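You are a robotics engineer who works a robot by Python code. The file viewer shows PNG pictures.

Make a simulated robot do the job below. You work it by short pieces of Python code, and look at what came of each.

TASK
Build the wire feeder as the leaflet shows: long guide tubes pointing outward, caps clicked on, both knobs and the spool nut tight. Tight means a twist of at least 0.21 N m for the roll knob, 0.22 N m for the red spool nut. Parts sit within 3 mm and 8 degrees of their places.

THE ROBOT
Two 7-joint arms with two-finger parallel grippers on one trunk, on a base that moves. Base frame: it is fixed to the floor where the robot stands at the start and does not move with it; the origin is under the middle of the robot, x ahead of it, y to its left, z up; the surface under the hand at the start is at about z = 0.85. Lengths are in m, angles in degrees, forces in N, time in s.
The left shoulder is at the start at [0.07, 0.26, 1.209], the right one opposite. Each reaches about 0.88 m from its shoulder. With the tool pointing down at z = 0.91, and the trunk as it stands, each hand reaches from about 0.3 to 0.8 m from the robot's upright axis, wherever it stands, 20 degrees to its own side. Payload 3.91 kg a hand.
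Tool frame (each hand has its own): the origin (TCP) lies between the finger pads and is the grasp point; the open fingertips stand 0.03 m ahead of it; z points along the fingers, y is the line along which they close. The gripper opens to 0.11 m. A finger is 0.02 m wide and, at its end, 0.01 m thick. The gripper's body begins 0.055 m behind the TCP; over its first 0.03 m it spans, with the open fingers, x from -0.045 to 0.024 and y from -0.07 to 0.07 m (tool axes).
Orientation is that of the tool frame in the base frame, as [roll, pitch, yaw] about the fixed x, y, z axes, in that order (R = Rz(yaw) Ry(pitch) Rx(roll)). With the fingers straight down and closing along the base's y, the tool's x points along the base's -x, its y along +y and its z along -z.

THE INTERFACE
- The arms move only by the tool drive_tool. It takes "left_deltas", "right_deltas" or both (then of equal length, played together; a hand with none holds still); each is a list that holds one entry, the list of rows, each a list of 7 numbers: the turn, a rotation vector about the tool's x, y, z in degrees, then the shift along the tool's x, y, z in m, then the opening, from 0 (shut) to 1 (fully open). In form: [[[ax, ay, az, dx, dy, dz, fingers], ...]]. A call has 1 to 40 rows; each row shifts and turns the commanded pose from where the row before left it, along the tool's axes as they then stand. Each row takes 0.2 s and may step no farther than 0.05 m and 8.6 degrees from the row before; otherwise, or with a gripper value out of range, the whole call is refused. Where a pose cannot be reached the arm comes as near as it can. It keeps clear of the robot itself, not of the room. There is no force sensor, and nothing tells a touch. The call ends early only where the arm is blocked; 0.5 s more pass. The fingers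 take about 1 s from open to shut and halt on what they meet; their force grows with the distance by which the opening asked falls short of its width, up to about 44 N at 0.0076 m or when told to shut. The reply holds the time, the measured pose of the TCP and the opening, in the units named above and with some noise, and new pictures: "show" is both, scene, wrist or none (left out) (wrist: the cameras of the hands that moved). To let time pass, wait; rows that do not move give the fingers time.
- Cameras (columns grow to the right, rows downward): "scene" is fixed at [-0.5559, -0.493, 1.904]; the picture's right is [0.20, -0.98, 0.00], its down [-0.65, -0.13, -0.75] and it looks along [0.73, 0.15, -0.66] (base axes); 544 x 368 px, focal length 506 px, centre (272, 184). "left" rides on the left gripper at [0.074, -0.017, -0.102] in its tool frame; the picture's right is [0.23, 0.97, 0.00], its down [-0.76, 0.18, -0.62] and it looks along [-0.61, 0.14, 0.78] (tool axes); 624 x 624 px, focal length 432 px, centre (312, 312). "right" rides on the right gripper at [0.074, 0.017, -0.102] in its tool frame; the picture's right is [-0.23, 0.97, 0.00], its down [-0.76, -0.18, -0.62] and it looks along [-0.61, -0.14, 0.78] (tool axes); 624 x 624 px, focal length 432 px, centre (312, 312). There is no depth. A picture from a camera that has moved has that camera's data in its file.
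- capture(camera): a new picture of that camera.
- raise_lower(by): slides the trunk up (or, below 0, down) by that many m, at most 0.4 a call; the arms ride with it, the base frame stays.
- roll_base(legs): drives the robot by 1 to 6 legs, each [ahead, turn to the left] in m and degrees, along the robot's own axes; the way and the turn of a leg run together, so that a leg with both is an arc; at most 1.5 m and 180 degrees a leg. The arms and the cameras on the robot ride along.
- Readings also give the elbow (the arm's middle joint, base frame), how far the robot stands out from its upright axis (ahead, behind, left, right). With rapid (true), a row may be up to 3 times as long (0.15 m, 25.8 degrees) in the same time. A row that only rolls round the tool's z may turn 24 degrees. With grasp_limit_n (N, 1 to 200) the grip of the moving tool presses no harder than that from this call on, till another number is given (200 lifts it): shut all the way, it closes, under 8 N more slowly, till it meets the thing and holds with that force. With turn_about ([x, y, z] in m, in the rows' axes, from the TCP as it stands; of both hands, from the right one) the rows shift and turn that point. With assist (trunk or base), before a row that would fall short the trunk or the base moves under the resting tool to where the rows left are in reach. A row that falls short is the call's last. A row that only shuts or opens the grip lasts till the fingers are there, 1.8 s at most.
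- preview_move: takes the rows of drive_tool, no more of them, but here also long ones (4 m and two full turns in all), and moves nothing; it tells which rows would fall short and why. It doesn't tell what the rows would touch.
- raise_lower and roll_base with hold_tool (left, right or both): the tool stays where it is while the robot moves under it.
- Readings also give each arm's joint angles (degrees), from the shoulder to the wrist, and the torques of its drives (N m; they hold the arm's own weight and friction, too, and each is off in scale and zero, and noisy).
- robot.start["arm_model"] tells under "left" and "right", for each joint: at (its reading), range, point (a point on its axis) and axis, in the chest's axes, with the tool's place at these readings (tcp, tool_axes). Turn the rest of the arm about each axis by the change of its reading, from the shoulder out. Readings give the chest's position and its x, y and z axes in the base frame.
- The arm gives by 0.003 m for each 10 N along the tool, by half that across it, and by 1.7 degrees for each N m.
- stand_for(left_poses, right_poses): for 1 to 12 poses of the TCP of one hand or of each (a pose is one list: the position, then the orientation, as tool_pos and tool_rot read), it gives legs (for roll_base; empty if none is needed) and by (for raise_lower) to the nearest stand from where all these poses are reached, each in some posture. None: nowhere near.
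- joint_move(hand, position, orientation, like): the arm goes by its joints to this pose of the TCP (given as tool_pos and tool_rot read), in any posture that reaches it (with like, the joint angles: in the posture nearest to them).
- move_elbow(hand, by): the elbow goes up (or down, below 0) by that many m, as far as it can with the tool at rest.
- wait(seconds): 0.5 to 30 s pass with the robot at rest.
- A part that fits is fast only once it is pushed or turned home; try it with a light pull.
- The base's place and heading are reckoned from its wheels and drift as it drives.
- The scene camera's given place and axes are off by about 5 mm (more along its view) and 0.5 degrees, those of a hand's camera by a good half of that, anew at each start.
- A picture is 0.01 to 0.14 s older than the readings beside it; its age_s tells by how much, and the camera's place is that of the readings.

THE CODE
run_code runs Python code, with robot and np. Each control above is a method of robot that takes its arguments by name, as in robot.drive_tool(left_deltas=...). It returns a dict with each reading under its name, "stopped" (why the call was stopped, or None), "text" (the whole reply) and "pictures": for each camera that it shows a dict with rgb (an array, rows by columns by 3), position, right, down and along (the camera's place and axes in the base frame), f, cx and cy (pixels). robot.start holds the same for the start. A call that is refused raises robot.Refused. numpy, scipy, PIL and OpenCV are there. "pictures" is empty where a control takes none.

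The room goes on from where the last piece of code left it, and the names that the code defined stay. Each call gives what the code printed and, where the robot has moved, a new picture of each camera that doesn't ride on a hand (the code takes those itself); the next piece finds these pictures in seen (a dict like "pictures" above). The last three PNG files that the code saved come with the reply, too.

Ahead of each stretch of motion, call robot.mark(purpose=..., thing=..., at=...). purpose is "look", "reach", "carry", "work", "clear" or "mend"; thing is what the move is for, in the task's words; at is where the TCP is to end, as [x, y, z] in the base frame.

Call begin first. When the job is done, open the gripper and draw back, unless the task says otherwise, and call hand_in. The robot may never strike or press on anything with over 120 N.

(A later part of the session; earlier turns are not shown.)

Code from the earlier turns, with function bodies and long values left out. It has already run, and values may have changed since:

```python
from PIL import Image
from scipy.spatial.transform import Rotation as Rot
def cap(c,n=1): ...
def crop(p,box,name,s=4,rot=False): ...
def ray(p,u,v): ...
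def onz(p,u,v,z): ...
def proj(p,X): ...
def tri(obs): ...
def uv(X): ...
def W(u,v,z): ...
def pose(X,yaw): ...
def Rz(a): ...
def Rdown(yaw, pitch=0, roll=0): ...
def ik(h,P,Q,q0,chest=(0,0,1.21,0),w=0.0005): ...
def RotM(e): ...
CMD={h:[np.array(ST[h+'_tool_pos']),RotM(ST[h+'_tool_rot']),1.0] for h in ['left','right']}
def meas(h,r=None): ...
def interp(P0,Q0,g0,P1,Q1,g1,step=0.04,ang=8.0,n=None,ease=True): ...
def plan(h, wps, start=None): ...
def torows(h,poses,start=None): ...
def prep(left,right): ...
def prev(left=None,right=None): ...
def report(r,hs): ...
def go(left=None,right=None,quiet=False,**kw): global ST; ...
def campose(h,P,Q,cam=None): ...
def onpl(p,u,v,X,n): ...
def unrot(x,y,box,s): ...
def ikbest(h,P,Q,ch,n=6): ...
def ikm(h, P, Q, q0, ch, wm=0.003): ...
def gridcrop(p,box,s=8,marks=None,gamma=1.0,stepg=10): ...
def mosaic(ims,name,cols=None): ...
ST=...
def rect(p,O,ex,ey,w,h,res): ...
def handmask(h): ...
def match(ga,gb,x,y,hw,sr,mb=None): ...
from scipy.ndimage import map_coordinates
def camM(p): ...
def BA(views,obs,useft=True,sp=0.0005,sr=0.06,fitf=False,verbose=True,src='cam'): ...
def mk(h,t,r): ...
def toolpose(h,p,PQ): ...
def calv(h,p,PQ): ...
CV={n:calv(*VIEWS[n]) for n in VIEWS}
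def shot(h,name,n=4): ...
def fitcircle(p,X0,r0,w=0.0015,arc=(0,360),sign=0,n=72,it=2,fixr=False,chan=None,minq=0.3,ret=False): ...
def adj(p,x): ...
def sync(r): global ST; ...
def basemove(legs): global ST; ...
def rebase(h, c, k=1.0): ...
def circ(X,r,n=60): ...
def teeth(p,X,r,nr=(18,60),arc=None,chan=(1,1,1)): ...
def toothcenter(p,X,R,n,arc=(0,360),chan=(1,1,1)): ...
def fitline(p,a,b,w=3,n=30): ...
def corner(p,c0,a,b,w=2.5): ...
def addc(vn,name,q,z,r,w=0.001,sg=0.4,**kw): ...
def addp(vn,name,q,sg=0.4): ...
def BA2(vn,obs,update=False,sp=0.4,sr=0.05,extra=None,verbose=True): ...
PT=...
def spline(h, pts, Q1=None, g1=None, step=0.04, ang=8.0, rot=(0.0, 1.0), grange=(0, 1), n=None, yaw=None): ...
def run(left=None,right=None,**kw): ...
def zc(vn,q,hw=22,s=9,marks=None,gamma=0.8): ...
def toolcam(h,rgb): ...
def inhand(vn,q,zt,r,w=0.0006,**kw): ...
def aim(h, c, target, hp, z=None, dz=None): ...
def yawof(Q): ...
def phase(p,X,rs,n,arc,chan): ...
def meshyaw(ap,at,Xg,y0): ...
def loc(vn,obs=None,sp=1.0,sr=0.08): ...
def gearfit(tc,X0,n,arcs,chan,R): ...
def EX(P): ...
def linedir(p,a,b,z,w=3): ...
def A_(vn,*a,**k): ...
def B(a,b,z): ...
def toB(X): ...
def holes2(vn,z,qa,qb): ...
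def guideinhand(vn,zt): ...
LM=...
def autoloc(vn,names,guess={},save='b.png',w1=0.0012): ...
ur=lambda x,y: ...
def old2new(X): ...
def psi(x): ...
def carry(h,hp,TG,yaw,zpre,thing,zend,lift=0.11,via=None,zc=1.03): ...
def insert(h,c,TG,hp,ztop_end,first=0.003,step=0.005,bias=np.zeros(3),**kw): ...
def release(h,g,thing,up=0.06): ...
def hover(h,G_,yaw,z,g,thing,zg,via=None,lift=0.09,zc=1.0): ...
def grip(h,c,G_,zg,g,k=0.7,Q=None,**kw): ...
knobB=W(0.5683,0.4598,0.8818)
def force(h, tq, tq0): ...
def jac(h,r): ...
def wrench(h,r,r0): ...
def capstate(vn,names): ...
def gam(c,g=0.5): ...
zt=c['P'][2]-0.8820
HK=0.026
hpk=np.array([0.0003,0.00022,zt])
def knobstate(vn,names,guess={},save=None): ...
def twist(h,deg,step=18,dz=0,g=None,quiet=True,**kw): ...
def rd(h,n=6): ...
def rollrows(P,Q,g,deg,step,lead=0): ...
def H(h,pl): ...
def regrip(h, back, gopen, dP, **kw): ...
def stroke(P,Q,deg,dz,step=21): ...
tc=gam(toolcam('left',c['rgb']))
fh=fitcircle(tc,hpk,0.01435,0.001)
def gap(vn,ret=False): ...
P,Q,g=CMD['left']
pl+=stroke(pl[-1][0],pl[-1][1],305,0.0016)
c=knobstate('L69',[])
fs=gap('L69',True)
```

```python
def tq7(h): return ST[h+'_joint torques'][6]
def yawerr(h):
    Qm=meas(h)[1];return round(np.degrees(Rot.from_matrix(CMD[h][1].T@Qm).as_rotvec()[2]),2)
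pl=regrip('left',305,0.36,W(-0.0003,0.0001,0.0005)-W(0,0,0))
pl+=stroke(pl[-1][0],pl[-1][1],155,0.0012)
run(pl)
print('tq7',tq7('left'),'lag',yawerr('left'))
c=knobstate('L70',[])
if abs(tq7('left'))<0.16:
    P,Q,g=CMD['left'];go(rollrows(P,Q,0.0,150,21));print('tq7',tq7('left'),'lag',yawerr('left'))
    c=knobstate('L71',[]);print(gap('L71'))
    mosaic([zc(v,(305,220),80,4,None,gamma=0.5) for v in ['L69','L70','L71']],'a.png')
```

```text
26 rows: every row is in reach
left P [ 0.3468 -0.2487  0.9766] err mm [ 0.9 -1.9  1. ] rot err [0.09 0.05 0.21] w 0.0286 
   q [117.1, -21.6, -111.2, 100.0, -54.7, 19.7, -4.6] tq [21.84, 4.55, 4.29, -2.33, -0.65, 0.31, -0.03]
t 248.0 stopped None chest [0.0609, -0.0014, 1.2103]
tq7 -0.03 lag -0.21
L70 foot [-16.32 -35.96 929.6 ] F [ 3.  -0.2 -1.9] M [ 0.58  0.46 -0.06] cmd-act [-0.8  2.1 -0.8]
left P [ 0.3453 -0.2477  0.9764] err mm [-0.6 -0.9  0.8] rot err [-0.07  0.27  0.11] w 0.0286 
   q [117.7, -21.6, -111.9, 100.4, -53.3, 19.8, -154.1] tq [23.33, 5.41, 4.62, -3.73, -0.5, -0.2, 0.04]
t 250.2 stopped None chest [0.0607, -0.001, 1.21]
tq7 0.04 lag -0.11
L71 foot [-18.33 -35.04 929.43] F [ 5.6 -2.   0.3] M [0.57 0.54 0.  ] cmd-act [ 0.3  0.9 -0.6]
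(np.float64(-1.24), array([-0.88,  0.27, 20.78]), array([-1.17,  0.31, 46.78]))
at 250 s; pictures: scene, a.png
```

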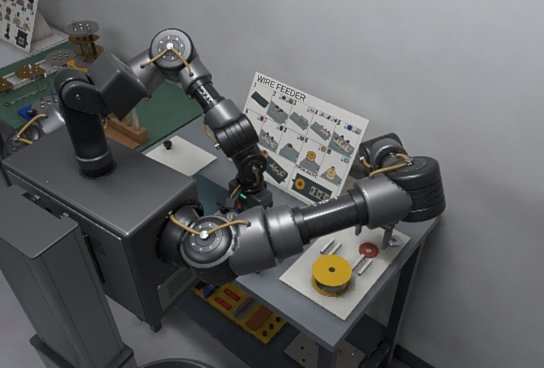

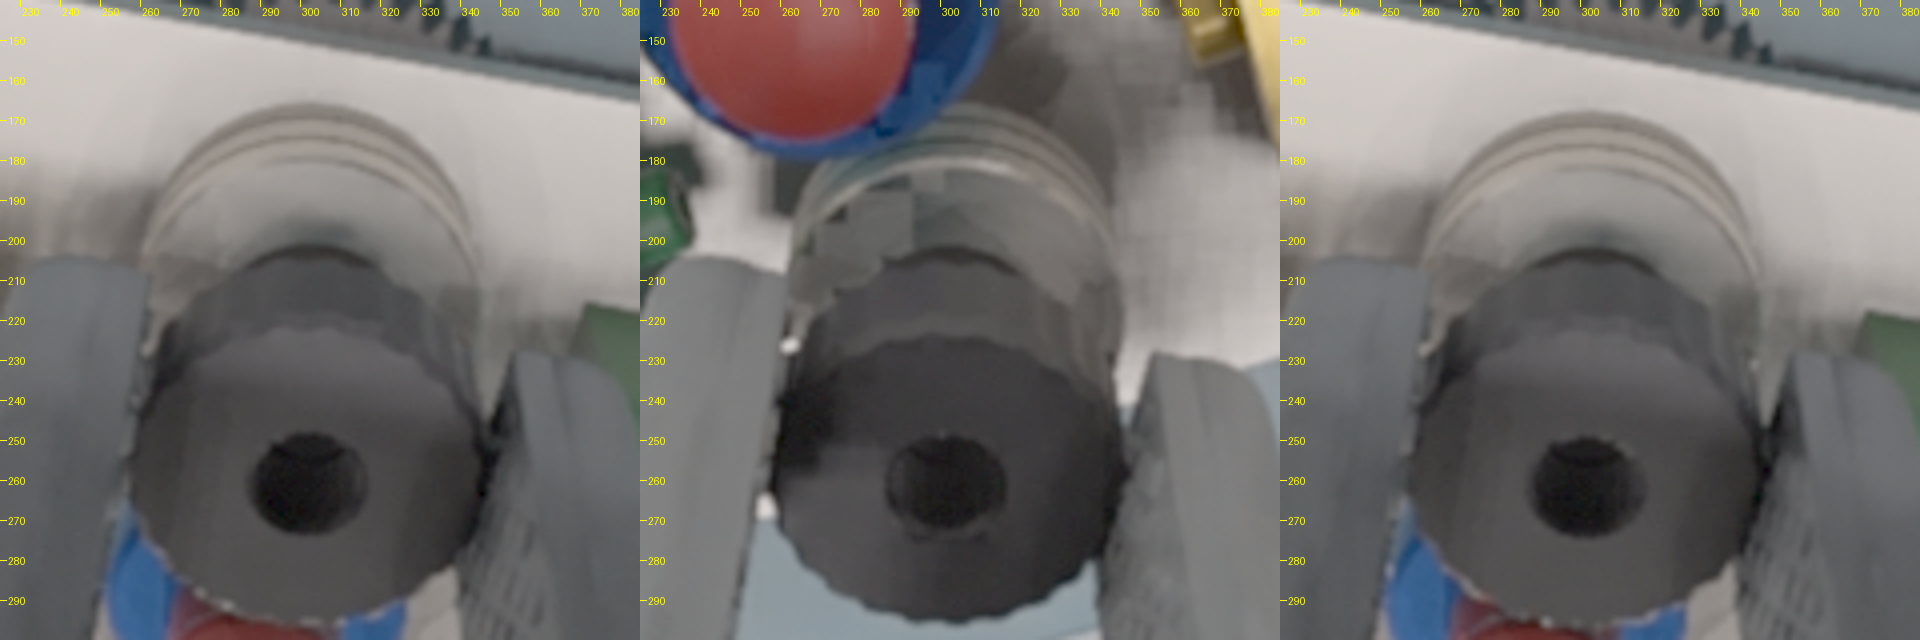

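```python
pl=regrip('left',305,0.36,W(-0.0003,0.0002,0.0005)-W(0,0,0))
pl+=stroke(pl[-1][0],pl[-1][1],105,0.0010)
run(pl)
print('tq7',tq7('left'),'lag',yawerr('left'))
c=knobstate('L72',[]);vs=['L72']
for k in range(2):
    if abs(tq7('left'))<0.16:
        P,Q,g=CMD['left'];go(rollrows(P,Q,0.0,100,21));print('tq7',tq7('left'),'lag',yawerr('left'))
        c=knobstate('L%d'%(73+k),[]);vs.append('L%d'%(73+k));print(gap(vs[-1]))
mosaic([zc(v,(305,220),80,4,None,gamma=0.5) for v in vs],'a.png')
```

```text
24 rows: every row is in reach
left P [ 0.3464 -0.2486  0.9757] err mm [ 0.7 -2.2  0.6] rot err [0.12 0.08 0.41] w 0.0283 
   q [117.1, -21.4, -110.9, 100.1, -54.9, 19.7, 45.5] tq [20.15, 4.72, 2.93, -1.48, -0.91, 0.07, -0.04]
t 256.7 stopped None chest [0.0598, -0.001, 1.2089]
tq7 -0.04 lag -0.41
L72 foot [-16.34 -35.1  929.42] F [ 3.   2.4 -6.9] M [ 0.04  0.28 -0.07] cmd-act [-1.1  1.8 -1.1]
left P [ 0.3463 -0.2485  0.9754] err mm [ 0.6 -2.1  0.3] rot err [0.03 0.09 0.21] w 0.0283 
   q [118.0, -21.6, -111.8, 100.4, -53.5, 19.9, -54.0] tq [21.3, 4.88, 4.14, -2.02, -0.82, 0.31, -0.09]
t 258.2 stopped None chest [0.06, -0.0013, 1.2091]
tq7 -0.09 lag -0.21
L73 foot [-17.08 -36.11 929.31] F [ 2.9  1.2 -2.2] M [ 0.39  0.42 -0.11] cmd-act [-0.5  2.3 -1. ]
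(np.float64(-4.18), array([ 0.32,  0.18, 20.78]), array([-0.26,  0.11, 46.78]))
left P [ 0.3478 -0.2483  0.9749] err mm [ 2.1 -1.9 -0.2] rot err [0.14 0.04 0.51] w 0.0289 
   q [118.5, -22.1, -112.9, 100.3, -52.0, 20.2, -153.4] tq [21.08, 4.39, 4.36, -1.33, -0.25, 0.29, -0.24]
t 259.8 stopped None chest [0.0607, -0.0006, 1.2112]
tq7 -0.24 lag -0.51
L74 foot [-16.71 -35.03 928.73] F [ 1.4  1.5 -3.4] M [-0.07  0.35 -0.27] cmd-act [-1.2  2.2 -0.4]
(np.float64(-1.88), array([ 0.34,  0.23, 20.78]), array([-0.  ,  0.2 , 46.78]))
at 260 s; pictures: scene, a.png
```

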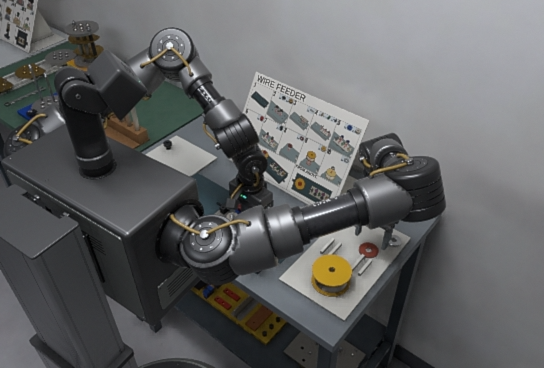

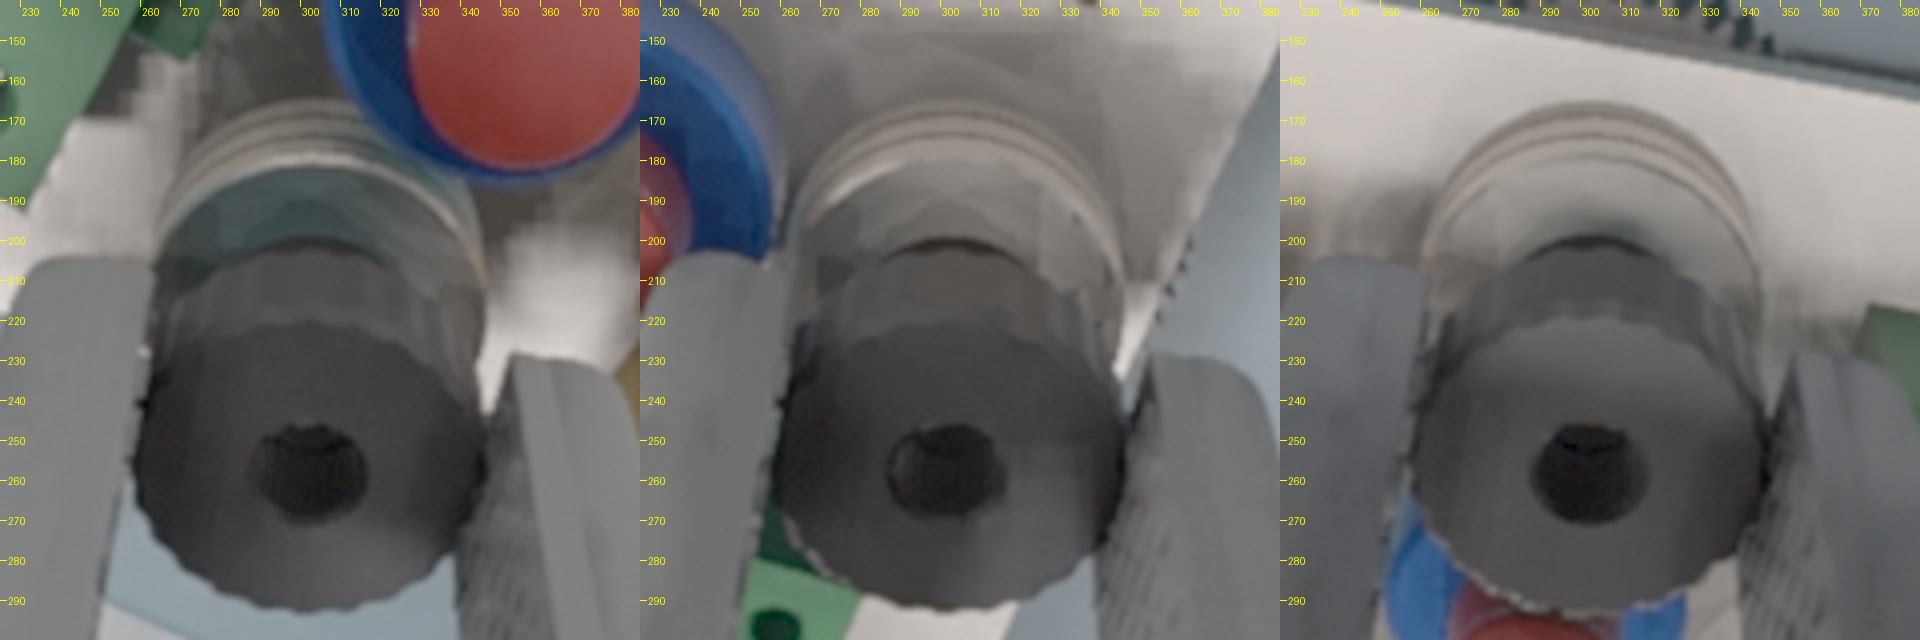

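```python
P,Q,g=CMD['left']
pl=[(P,Q,0.0)]+rollrows(P,Q,0.0,5,2.5)
run(pl,grasp_limit_n=200);print('tq7',tq7('left'),'lag',yawerr('left'))
c=knobstate('L75',[])
P,Q,g=CMD['left']
run(rollrows(P,Q,0.0,5,2.5));print('tq7',tq7('left'),'lag',yawerr('left'))
c=knobstate('L76',[])
def knurl(vn,zt_=None,r0=0.01435,N=24,h='left'):
    tc=gam(toolcam(CV[vn]['h'],CV[vn]['rgb']));z=zt if zt_ is None else zt_
    fh=fitcircle(tc,[0.0002,0.0002,z],r0,0.0015,arc=(110,250),fixr=True)
    an=np.radians(np.arange(125,235,1.0));rs=r0+np.linspace(-0.001,0.001,41);D=np.c_[np.cos(an),np.sin(an),0*an]
    q=proj(tc,fh['X']+D[:,None]*rs[None,:,None]);s=map_coordinates(tc['rgb'].mean(2),[q[...,1]-.5,q[...,0]-.5],order=3)
    gq=np.abs(np.gradient(s,axis=1))**4;re=(gq*rs).sum(1)/gq.sum(1);re-=np.polyval(np.polyfit(an,re,2),an)
    out={n:np.sum(re*np.exp(-1j*n*an)) for n in range(16,37)};n=max(out,key=lambda k:abs(out[k]))
    return n,round(np.degrees(np.angle(out[N]))/N,2),round(abs(out[N])*1e3,2)
for vn in ['L61','L62','L63','L65','L66','L67','L68','L70','L71','L72','L73','L74','L75','L76']: print(vn,knurl(vn))
mosaic([zc(v,(305,240),65,4.8,None,gamma=0.5) for v in ['L74','L75','L76']],'a.png')
```

```text
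3 rows: every row is in reach
left P [ 0.3481 -0.2485  0.9749] err mm [ 2.4 -2.1 -0.2] rot err [-0.06 -0.08  1.11] w 0.029 
   q [116.1, -21.2, -110.3, 99.9, -56.3, 18.9, -159.2] tq [20.73, 4.13, 5.31, -2.02, -0.49, 0.35, -0.4]
t 260.8 stopped None chest [0.0607, -0.0008, 1.2096]
tq7 -0.4 lag -1.11
L75 foot [-16.14 -34.55 928.4 ] F [ 2.  -0.7 -1.3] M [ 0.62  0.4  -0.41] cmd-act [-1.9  1.9 -0.1]
2 rows: every row is in reach
left P [ 0.3479 -0.2484  0.9749] err mm [ 2.2 -2.  -0.2] rot err [-0.15  0.13  0.81] w 0.0289 
   q [116.5, -21.2, -110.8, 100.1, -55.3, 19.1, -164.3] tq [21.13, 5.0, 4.02, -1.18, -0.55, 0.4, -0.23]
t 261.5 stopped None chest [0.0602, -0.0009, 1.2096]
tq7 -0.23 lag -0.81
L76 foot [-16.09 -35.05 928.5 ] F [ 1.5  3.1 -2.9] M [-0.17  0.39 -0.26] cmd-act [-1.7  2.3 -0.2]
L61 (24, np.float64(0.27), np.float64(10.77))
L62 (24, np.float64(0.11), np.float64(10.82))
L63 (24, np.float64(-0.46), np.float64(10.18))
L65 (24, np.float64(-0.23), np.float64(10.81))
L66 (24, np.float64(2.91), np.float64(10.67))
L67 (24, np.float64(-3.86), np.float64(9.27))
L68 (21, np.float64(-3.31), np.float64(4.4))
L70 (24, np.float64(2.21), np.float64(11.27))
L71 (25, np.float64(3.61), np.float64(7.37))
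L72 (24, np.float64(-4.13), np.float64(10.46))
L73 (24, np.float64(-4.09), np.float64(8.2))
L74 (24, np.float64(-6.76), np.float64(11.29))
L75 (23, np.float64(-3.31), np.float64(8.37))
L76 (26, np.float64(1.51), np.float64(4.33))
at 261 s; pictures: scene, a.png
```

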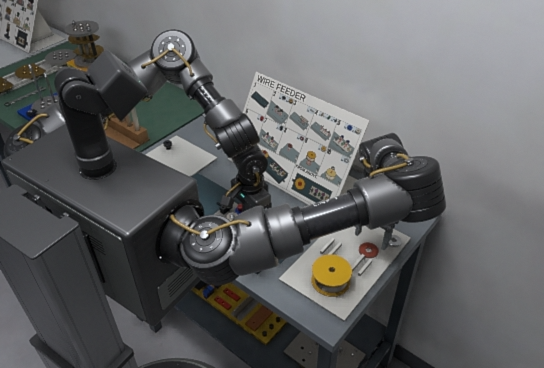

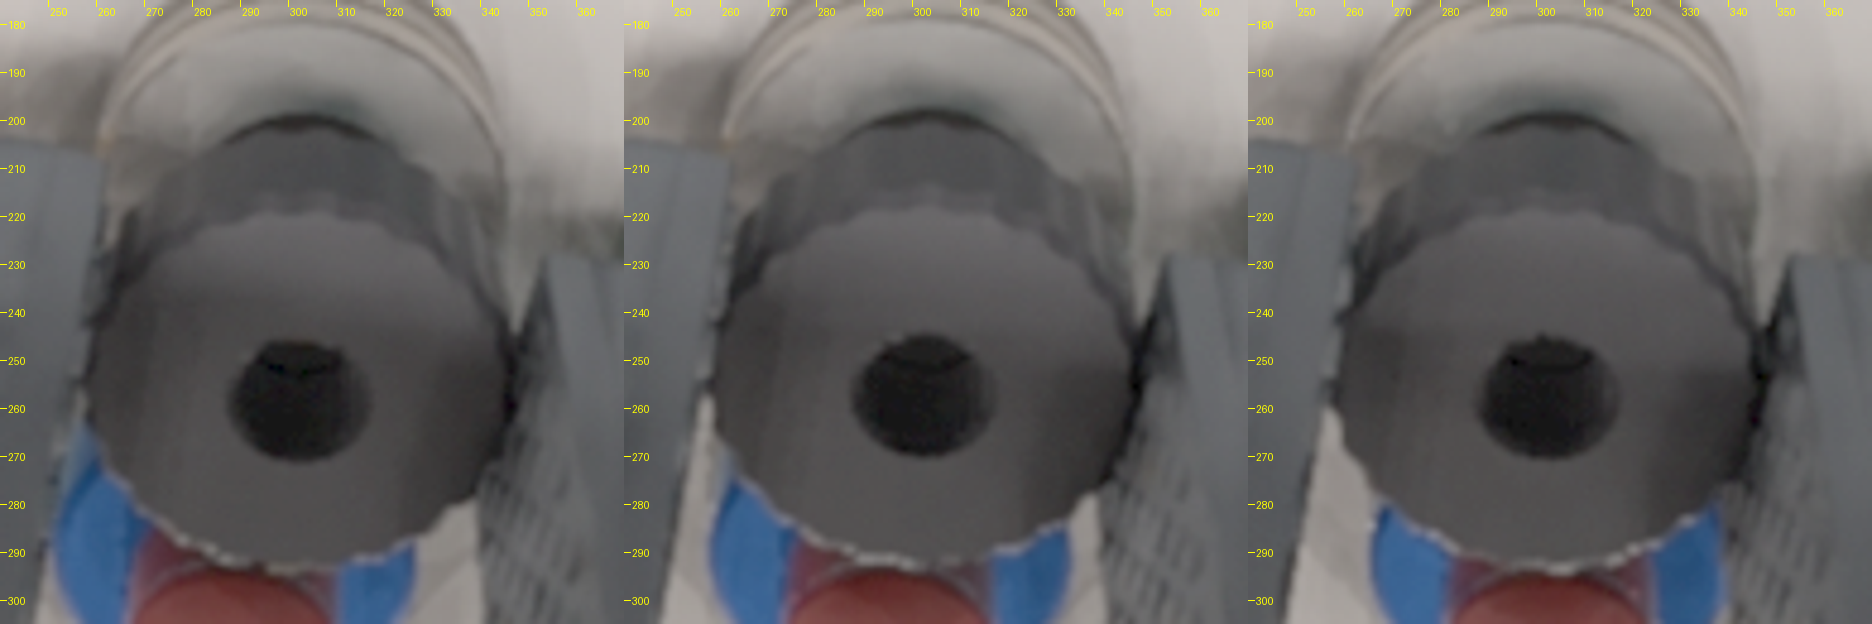

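```python
ims=[]
for k in ['L0','L5','L19','L35','L40','L50']:
    c=CV[k];mk=[proj(c,np.array([W(u,v,0.855) for u in np.arange(0.3,0.8,0.01)])) for v in [0.5,0.55,0.6]]+[proj(c,knobB)]
    ims.append(gridcrop(c,(0,0,624,450),1,mk,0.7,100))
mosaic(ims,'a.png',3)
s=cap('scene',6);gridcrop(s,(60,80,240,200),8,[proj(s,knobB)],0.8,20).save('b.png')
```

```text
at 261 s; pictures: a.png, b.png
```

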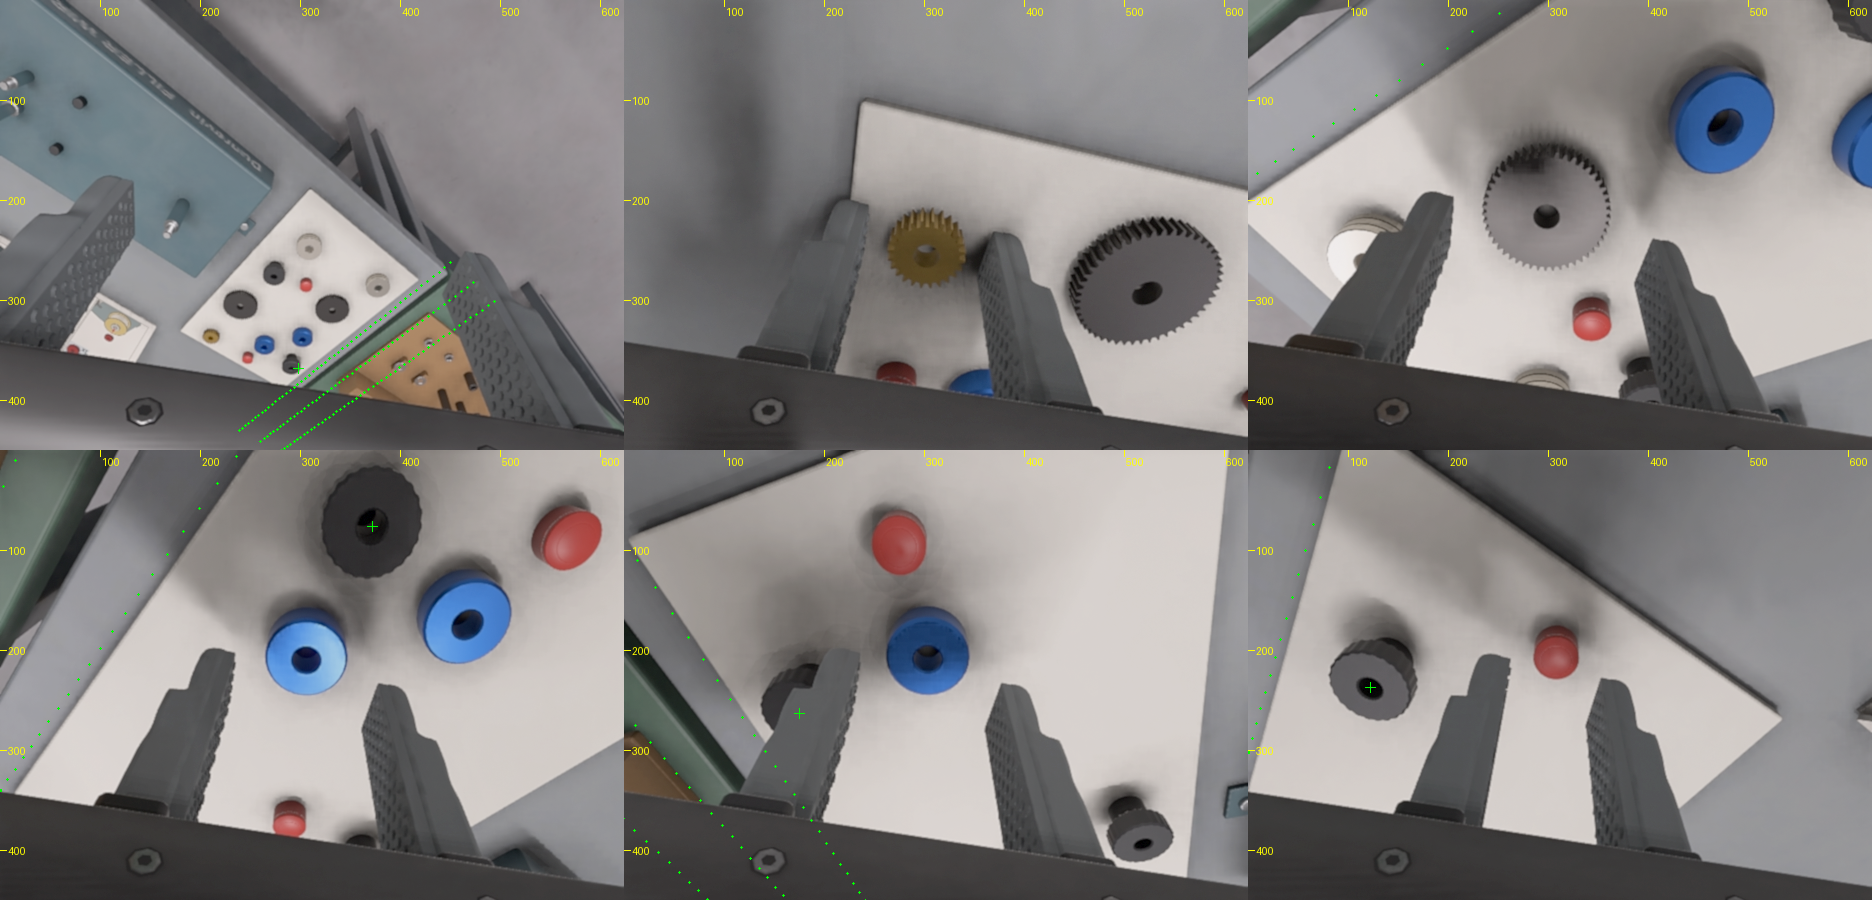

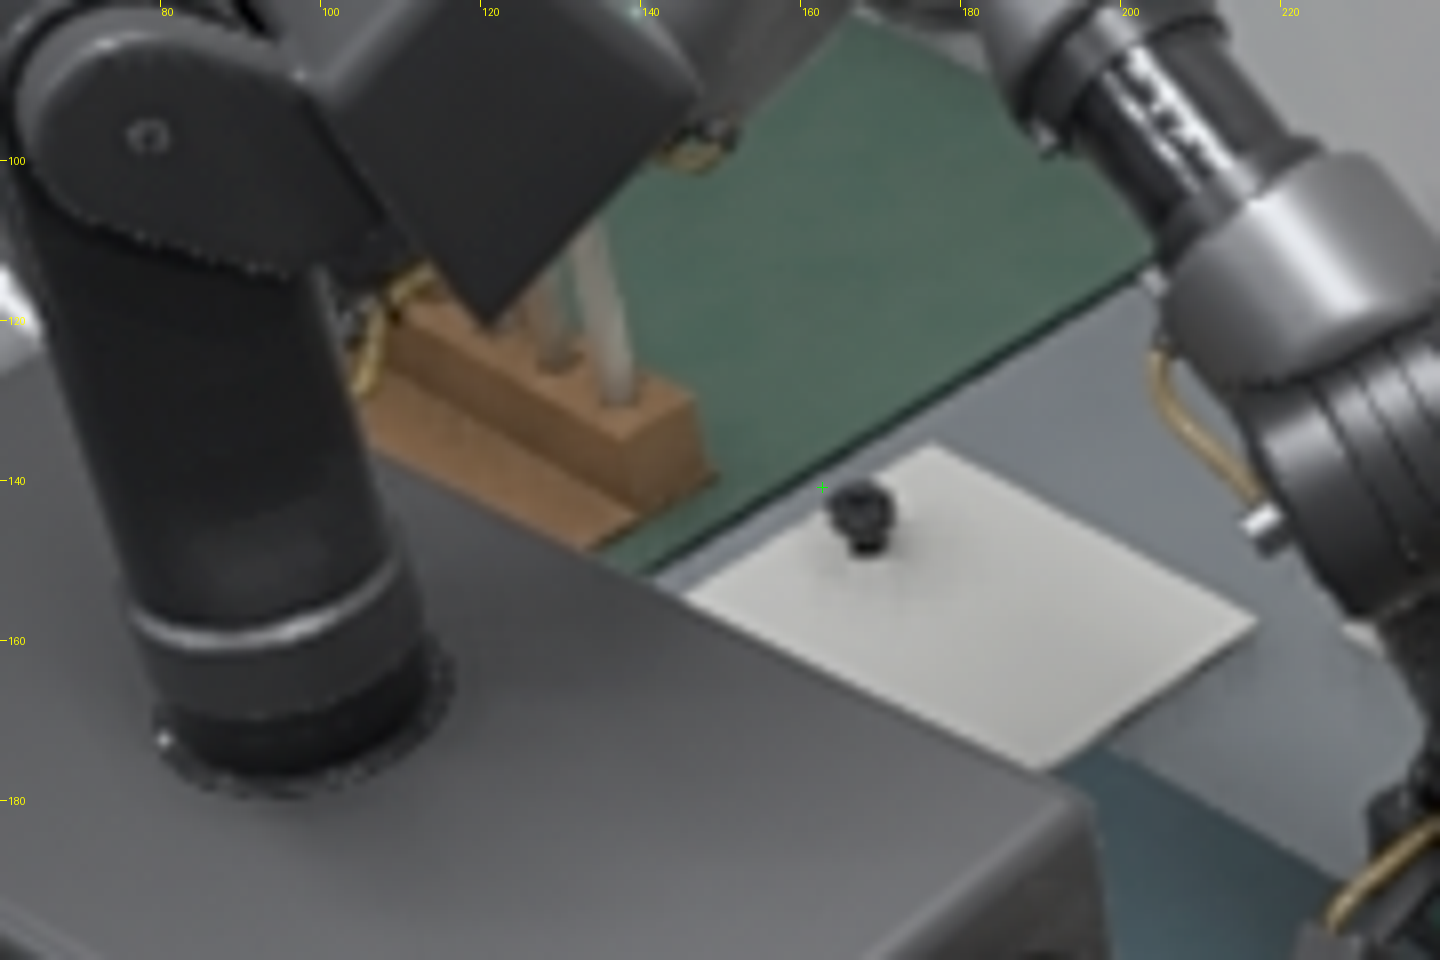

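```python
off=np.array([167.5,142.7])-proj(s,knobB)
for z in [0.87,0.885,0.90]: print(z,uv(onz(s,*(np.array([137.5,130])-off),z)))
print(uv(onz(s,*(np.array([149.5,140])-off),0.853)),uv(onz(s,*(np.array([140,152])-off),0.853)))
```

```text
0.87 [0.5609 0.6115 0.87  ]
0.885 [0.549  0.5925 0.885 ]
0.9 [0.5371 0.5735 0.9   ]
[0.5623 0.5528 0.853 ] [0.4972 0.5244 0.853 ]
at 261 s; pictures: none, as the robot has not moved
```

```python
print(yawof(CMD['left'][1]),psi(140))
robot.mark(purpose='clear',thing='the first black knob',at=(CMD['left'][0]+[0,0,0.06]).tolist())
go([dict(g=0.39,n=1)],quiet=True)
P=CMD['left'][0];robot.mark(purpose='reach',thing='the second black knob',at=[knobB[0],knobB[1],0.902])
pth=spline('left',[P+[0,0,0.075],W(0.45,0.19,1.04),[knobB[0],knobB[1],1.02],[knobB[0],knobB[1],0.935]],Rdown(psi(140)),rot=(0.04,0.97))
run(pth)
c=shot('left','L77');Image.fromarray(c['rgb']).resize((936,936),Image.BICUBIC).save('b.png');q=proj(c,knobB);print(q,c['P'])
ff=fitcircle(gam(c),knobB,0.0143,0.002);print(uv(ff['X']),ff['r']*2e3,ff['mad'])
mosaic([zc('L77',ff['uv']-[0,10],60,7,[ff['E'],ff['uv']],gamma=0.5)],'a.png')
```

```text
-40.40999999999994 112.74000000000001
21 rows: every row is in reach
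left P [0.7183 0.1394 0.9373] err mm [0.7 0.2 2.3] rot err [0.15 0.17 0.26] w 0.0423 
   q [106.8, 42.3, -123.2, 90.9, -68.3, 12.0, -87.2] tq [27.23, -2.12, 6.26, -1.25, -0.04, 0.02, -0.07]
t 266.7 stopped None chest [0.0608, -0.0007, 1.2106]
[305.8711 210.0875] [0.7186 0.1397 0.9369]
[0.5691 0.4602 0.8818] 29.095207666040068 0.12991764710259224
at 267 s; pictures: scene, b.png, a.png
```

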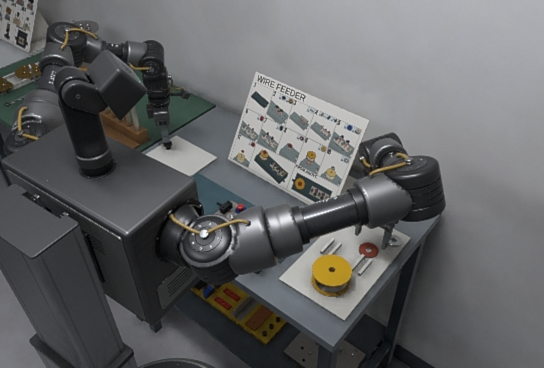

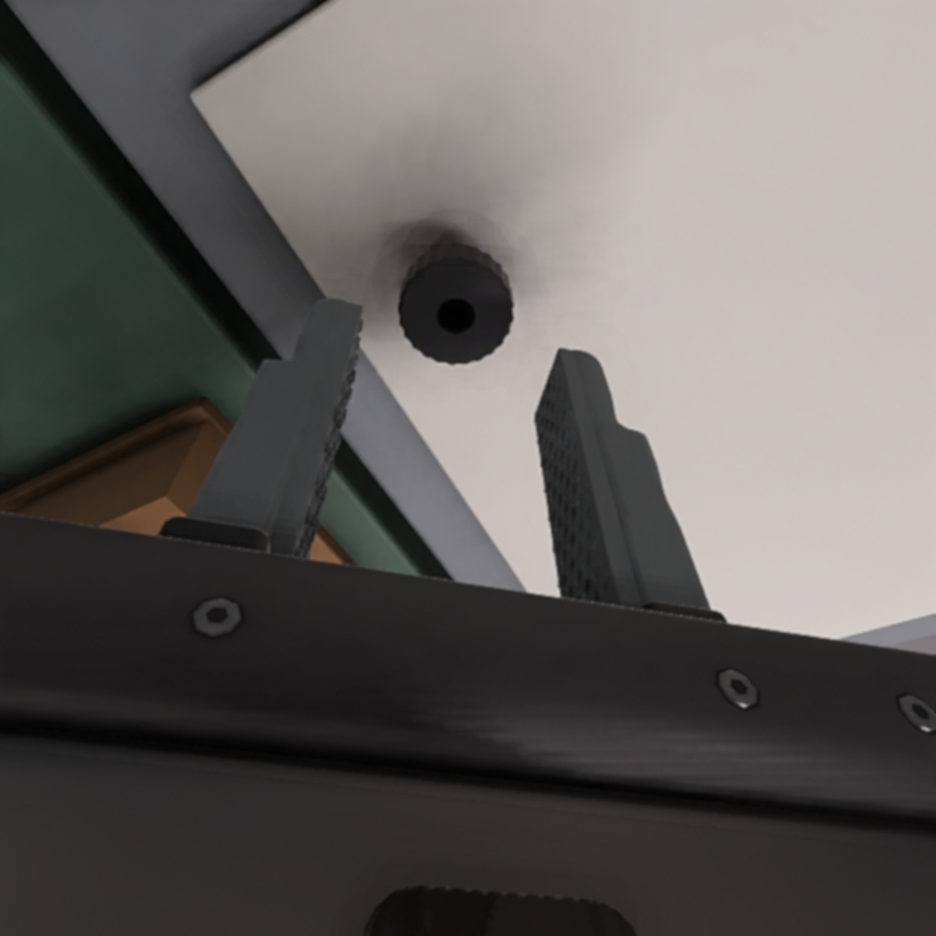

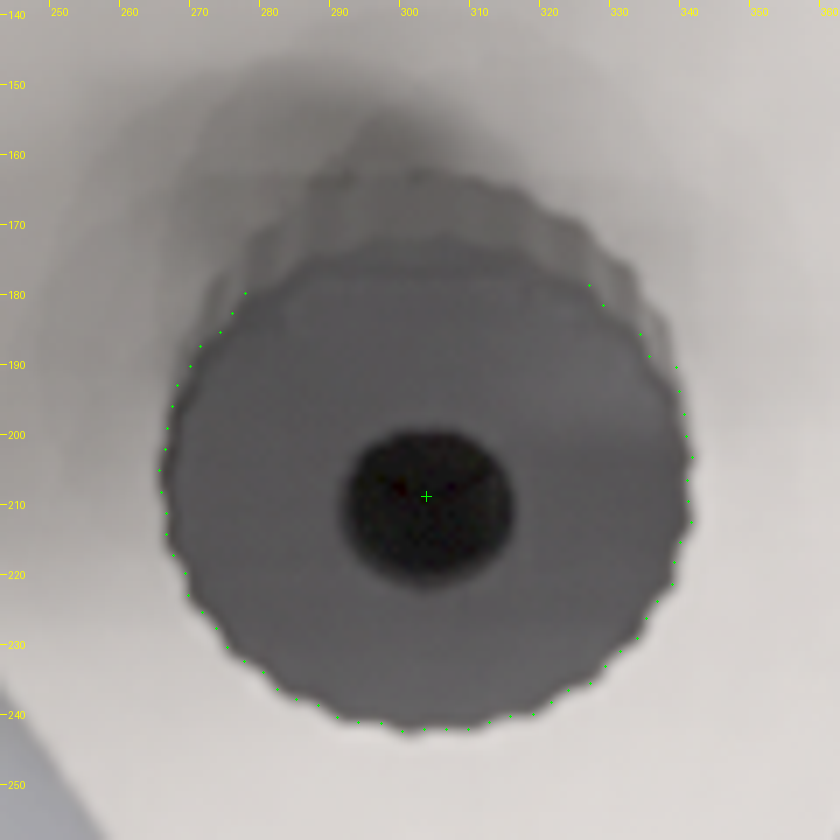

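```python
G=onz(c,ff['uv'][0],ff['uv'][1]+0.7,0.882)
grip('left',c,G,0.9022,0.39,k=0.7)
c=shot('left','L78');print(c['P'],G)
zt=c['P'][2]-0.8820
tc=gam(toolcam('left',c['rgb']))
fh=fitcircle(tc,onz(tc,303,258,zt),0.0145,0.0015);print(fh['X']*1e3,fh['r']*2e3,fh['mad'])
assert 0.027<ST['left_width']<0.030
hpk=fh['X']-[0.0002,0,0]
Q1=Rdown(psi(312));D=PT['dL']-Q1@(hpk*[1,1,0]);P=CMD['left'][0];zpre=0.9417+0.005+HK+zt
robot.mark(purpose='carry',thing='the second black knob',at=[D[0],D[1],0.9286+HK+zt])
pth=spline('left',[P+[0,0,0.13],W(0.46,0.2,1.05),[D[0],D[1],1.045],[D[0],D[1],zpre]],Q1,rot=(0.06,0.97),yaw=172)
print(yawof(pth[-1][1]),psi(312)-360)
run(pth)
c=shot('left','L79');Image.fromarray(c['rgb']).resize((1248,1248),Image.BICUBIC).save('b.png')
mosaic([zc('L78',fh['uv']-[0,10],70,5,[fh['E'],fh['uv']],gamma=0.5)],'a.png')
for k in LM: print(k,proj(c,PT[k]).round(1))
```

```text
left P [0.7184 0.1389 0.9021] err mm [-0.  -0.5 -0.1] rot err [0.15 0.17 0.06] w 0.0282 
   q [102.6, 41.9, -123.4, 89.4, -65.4, 9.6, -87.7] tq [26.88, -2.1, 5.93, -1.26, -0.13, 0.05, -0.02]
t 268.7 stopped None chest [0.0607, -0.0009, 1.2106]
[0.7184 0.1387 0.9017] [0.7184 0.1394 0.882 ]
[ 0.537   0.1454 19.6799] 28.644857608889946 0.14255565655618957
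-75.26 -75.25999999999999
24 rows: every row is in reach
left P [ 0.3793 -0.1862  0.9926] err mm [ 0.3 -0.9  0.2] rot err [ 0.32 -0.02  0.36] w 0.0282 
   q [109.6, -9.1, -100.9, 111.0, -70.1, 13.2, 158.2] tq [22.95, 2.12, 5.96, -1.64, -0.16, 0.13, -0.02]
t 274.0 stopped None chest [0.0602, -0.0005, 1.21]
dL [304.  210.4]
dR [167.8 298.4]
iL [350.1 266.4]
iR [222.1 338.6]
hRn [181.5 264.9]
hRf [228.6 310.4]
hLn [303.7 182.5]
hLf [346.1 241. ]
gCn [241.9 259.1]
gCf [273.8 293.6]
gLn [403.7 156.1]
gLf [429.7 203.1]
gRn [121.7 335.7]
gRf [155.9 362.1]
at 274 s; pictures: scene, b.png, a.png
```

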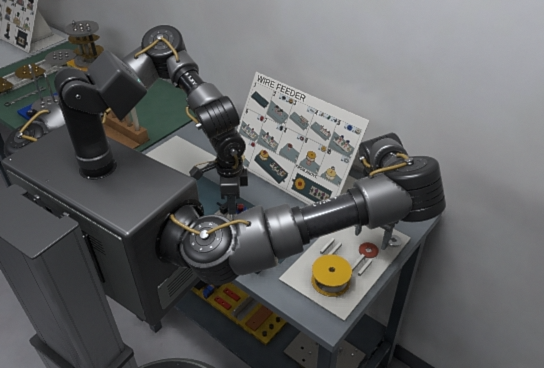

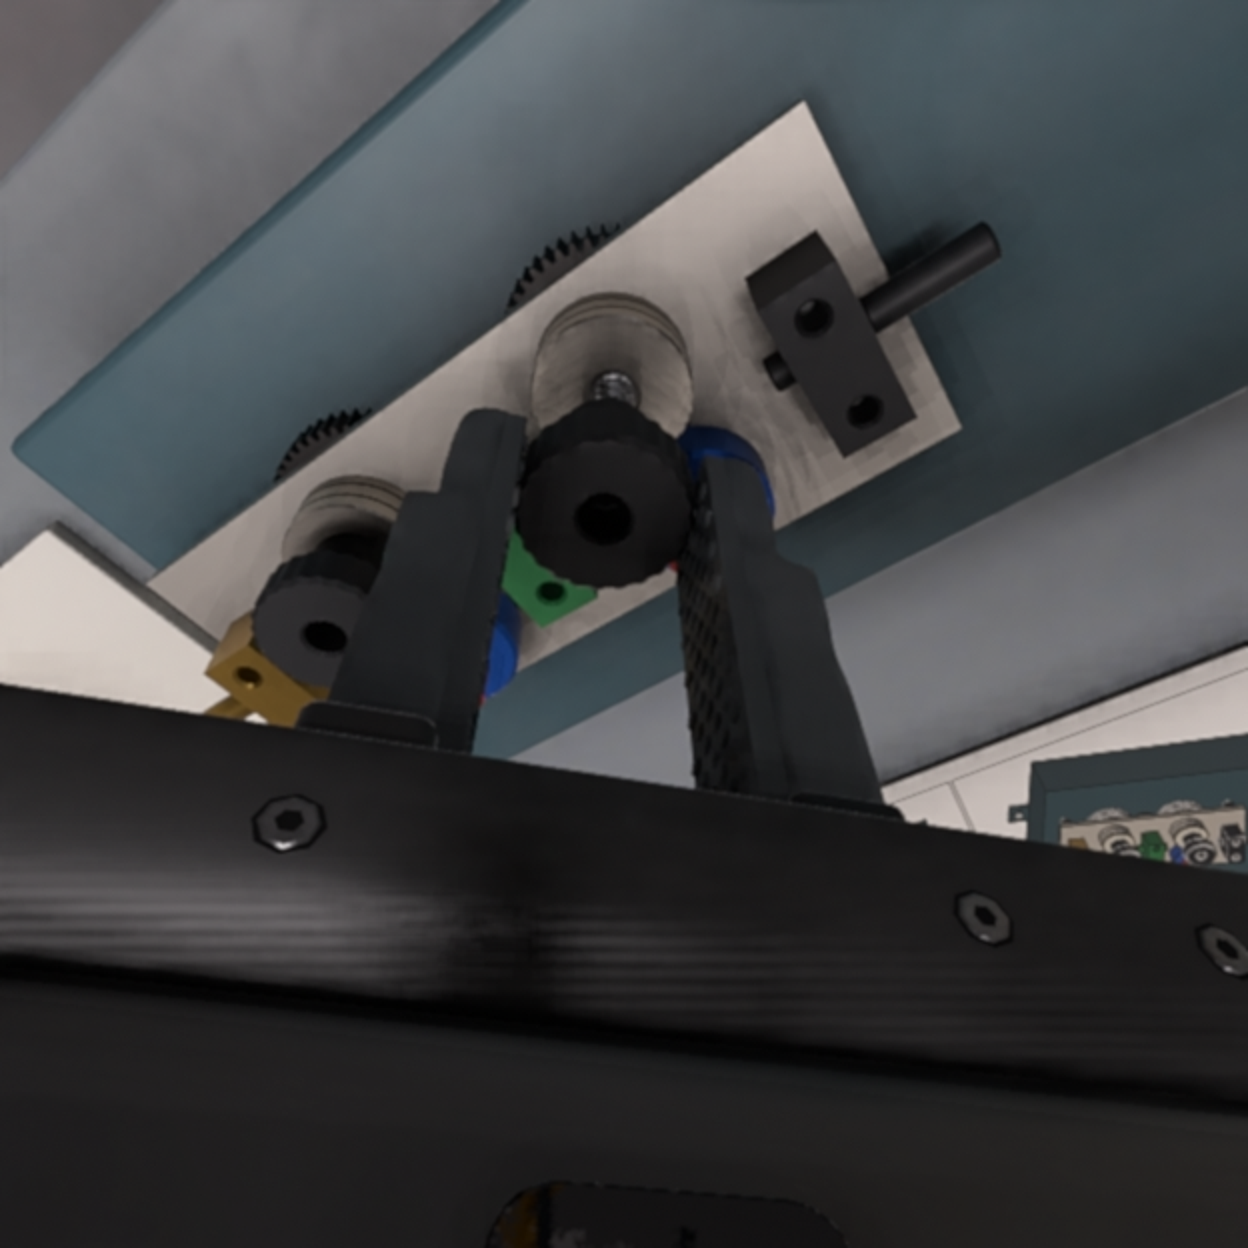

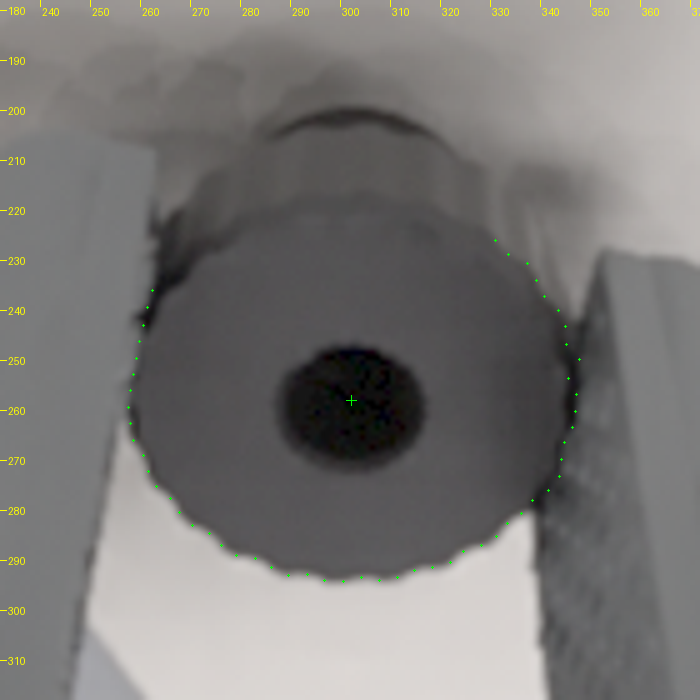

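```python
c=autoloc('L79',['gLn','gLf','gCf','gRn'],guess={'gLn':(406.5,158.7),'gLf':(432,205.5),'gCf':(275.5,296),'gRn':(124,339.5)})
d=c['position']-PT['dL'];a=np.degrees(np.arctan2(d[1],d[0]))
fb=fitcircle(c,onz(c,306,195,0.9286),0.0158,0.0008,arc=(a-100,a+100));print('greyL',toB(fb['X']),fb['r'],fb['mad'])
fhole=fitcircle(c,fb['X'],0.00585,0.0007,arc=(a-100,a+100),fixr=True);print('hole',toB(fhole['X']),fhole['r'])
tc=gam(toolcam('left',c['rgb']))
fs=fitcircle(tc,hpk+[0,0,HK],0.0085,0.001,arc=(-45,20),fixr=True);print(fs['X']*1e3)
mosaic([zc('L79',(305,220),80,6,[fb['E'],fs['E'],fhole['E']],gamma=0.5)],'a.png')
print(toB(c['P']+c['Q']@(hpk+[0,0,HK])))
```

```text
gLn [-9.27 76.24] 0.05 72
  gLf [12.78 76.26] 0.06 67
  gCf [12.93 -0.71] 0.05 57
  gRn [ -8.97 -77.38] 0.07 55
loc L79 [-1.28  0.17 -1.24  0.02 -0.   -0.03] res [[-0.1, -0.0], [-0.0, 0.3], [0.2, -0.1], [-0.2, -0.4]]
greyL [-19.06  37.03 928.6 ] 0.015303108592202148 0.08175012441461252
hole [-18.88  37.28 928.6 ] 0.00585
[ 0.3599  0.2173 45.6799]
[-16.86  34.43 945.69]
at 274 s; pictures: b.png, a.png
```

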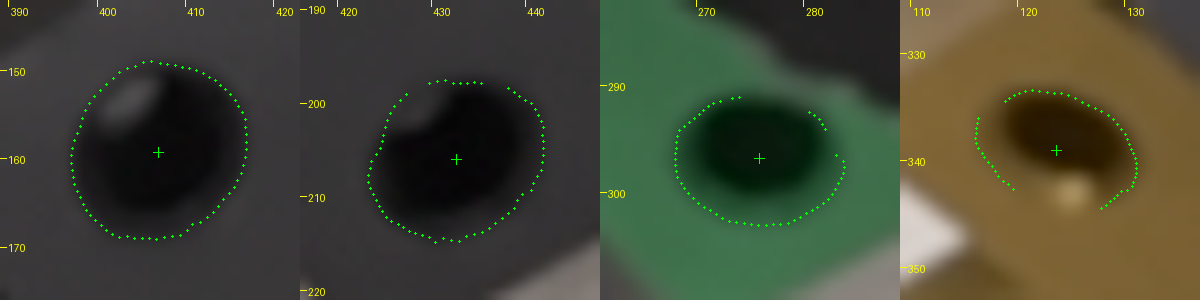

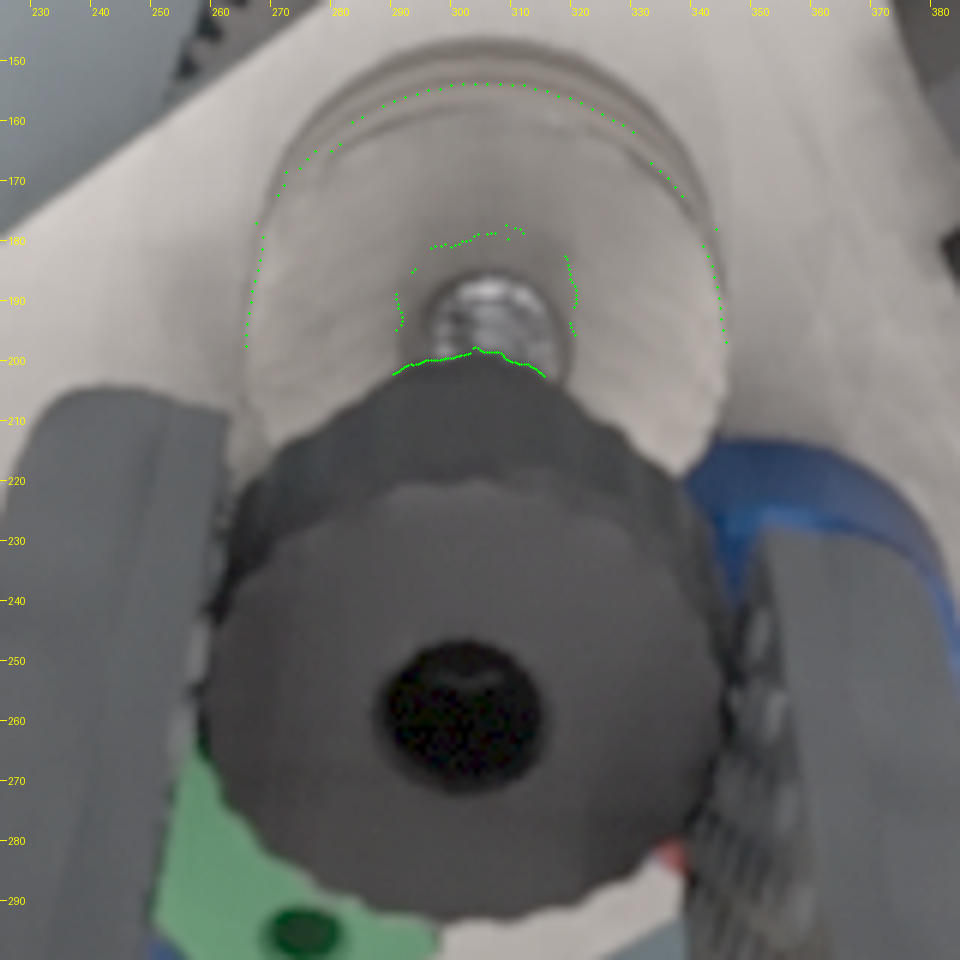

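```python
X0=onz(c,306.5,197,0.9286)
fb=fitcircle(c,X0,0.0158,0.0005,arc=(a-105,a+105),fixr=True);print('greyL',toB(fb['X']),fb['r'],fb['mad'])
fhole=fitcircle(c,X0,0.00585,0.0006,arc=(a-90,a+90),fixr=True);print('hole',toB(fhole['X']),fhole['r'])
mosaic([zc('L79',(305,190),50,8,[fb['E'],fhole['E'],proj(c,np.r_[PT['dL'][:2],0.9286])],gamma=0.7)],'a.png')
```

```text
greyL [-17.72  36.23 928.6 ] 0.0158 0.10897891704470496
hole [-17.18  35.69 928.6 ] 0.00585
at 274 s; pictures: a.png
```

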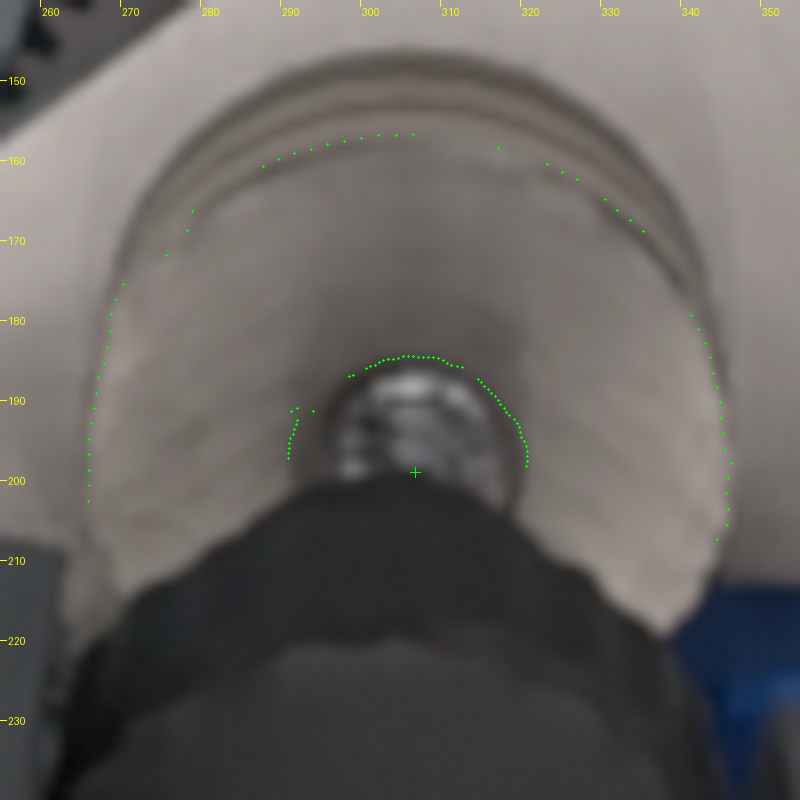

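```python
ref=ST
TG=B(-17.3,36.1,0.9417)
insert('left',c,TG,hpk,0.9312+HK,first=0.0015,step=0.004)
c=knobstate('L80',['gLn','gLf','gCf'],save='b.png');print(gap('L80'))
mosaic([zc('L64',(305,220),80,5,None,gamma=0.5),zc('L80',(305,220),80,5,None,gamma=0.5)],'a.png')
```

```text
offset mm (u,v,z of held point from target) [ 0.49 -1.77 29.99]
left P [ 0.3795 -0.1849  0.98  ] err mm [ 0.1 -1.4  2.1] rot err [0.29 0.08 0.26] w 0.0282 
   q [108.1, -9.1, -102.0, 111.2, -69.8, 11.6, 158.0] tq [19.14, 1.41, 4.24, -1.2, -0.3, -0.14, -0.09]
t 275.7 stopped None chest [0.0604, 0.0007, 1.2097]
  gLn [-9.76 76.05] 0.04 72
  gLf [12.26 76.02] 0.08 62
  gCf [12.41 -0.66] 0.09 57
loc L80 [-0.87  0.18 -0.75  0.01  0.   -0.  ] res [[-0.1, -0.0], [0.1, 0.1], [0.0, -0.2]]
L80 foot [-17.5   36.62 933.57] F [ 0.4 -0.1 -9.4] M [-0.04 -0.15 -0.06] cmd-act [ 0.6  1.2 -1.4]
(np.float64(2.66), array([ 0.85,  0.12, 19.68]), array([ 0.18, -0.01, 45.68]))
at 276 s; pictures: scene, b.png, a.png
```

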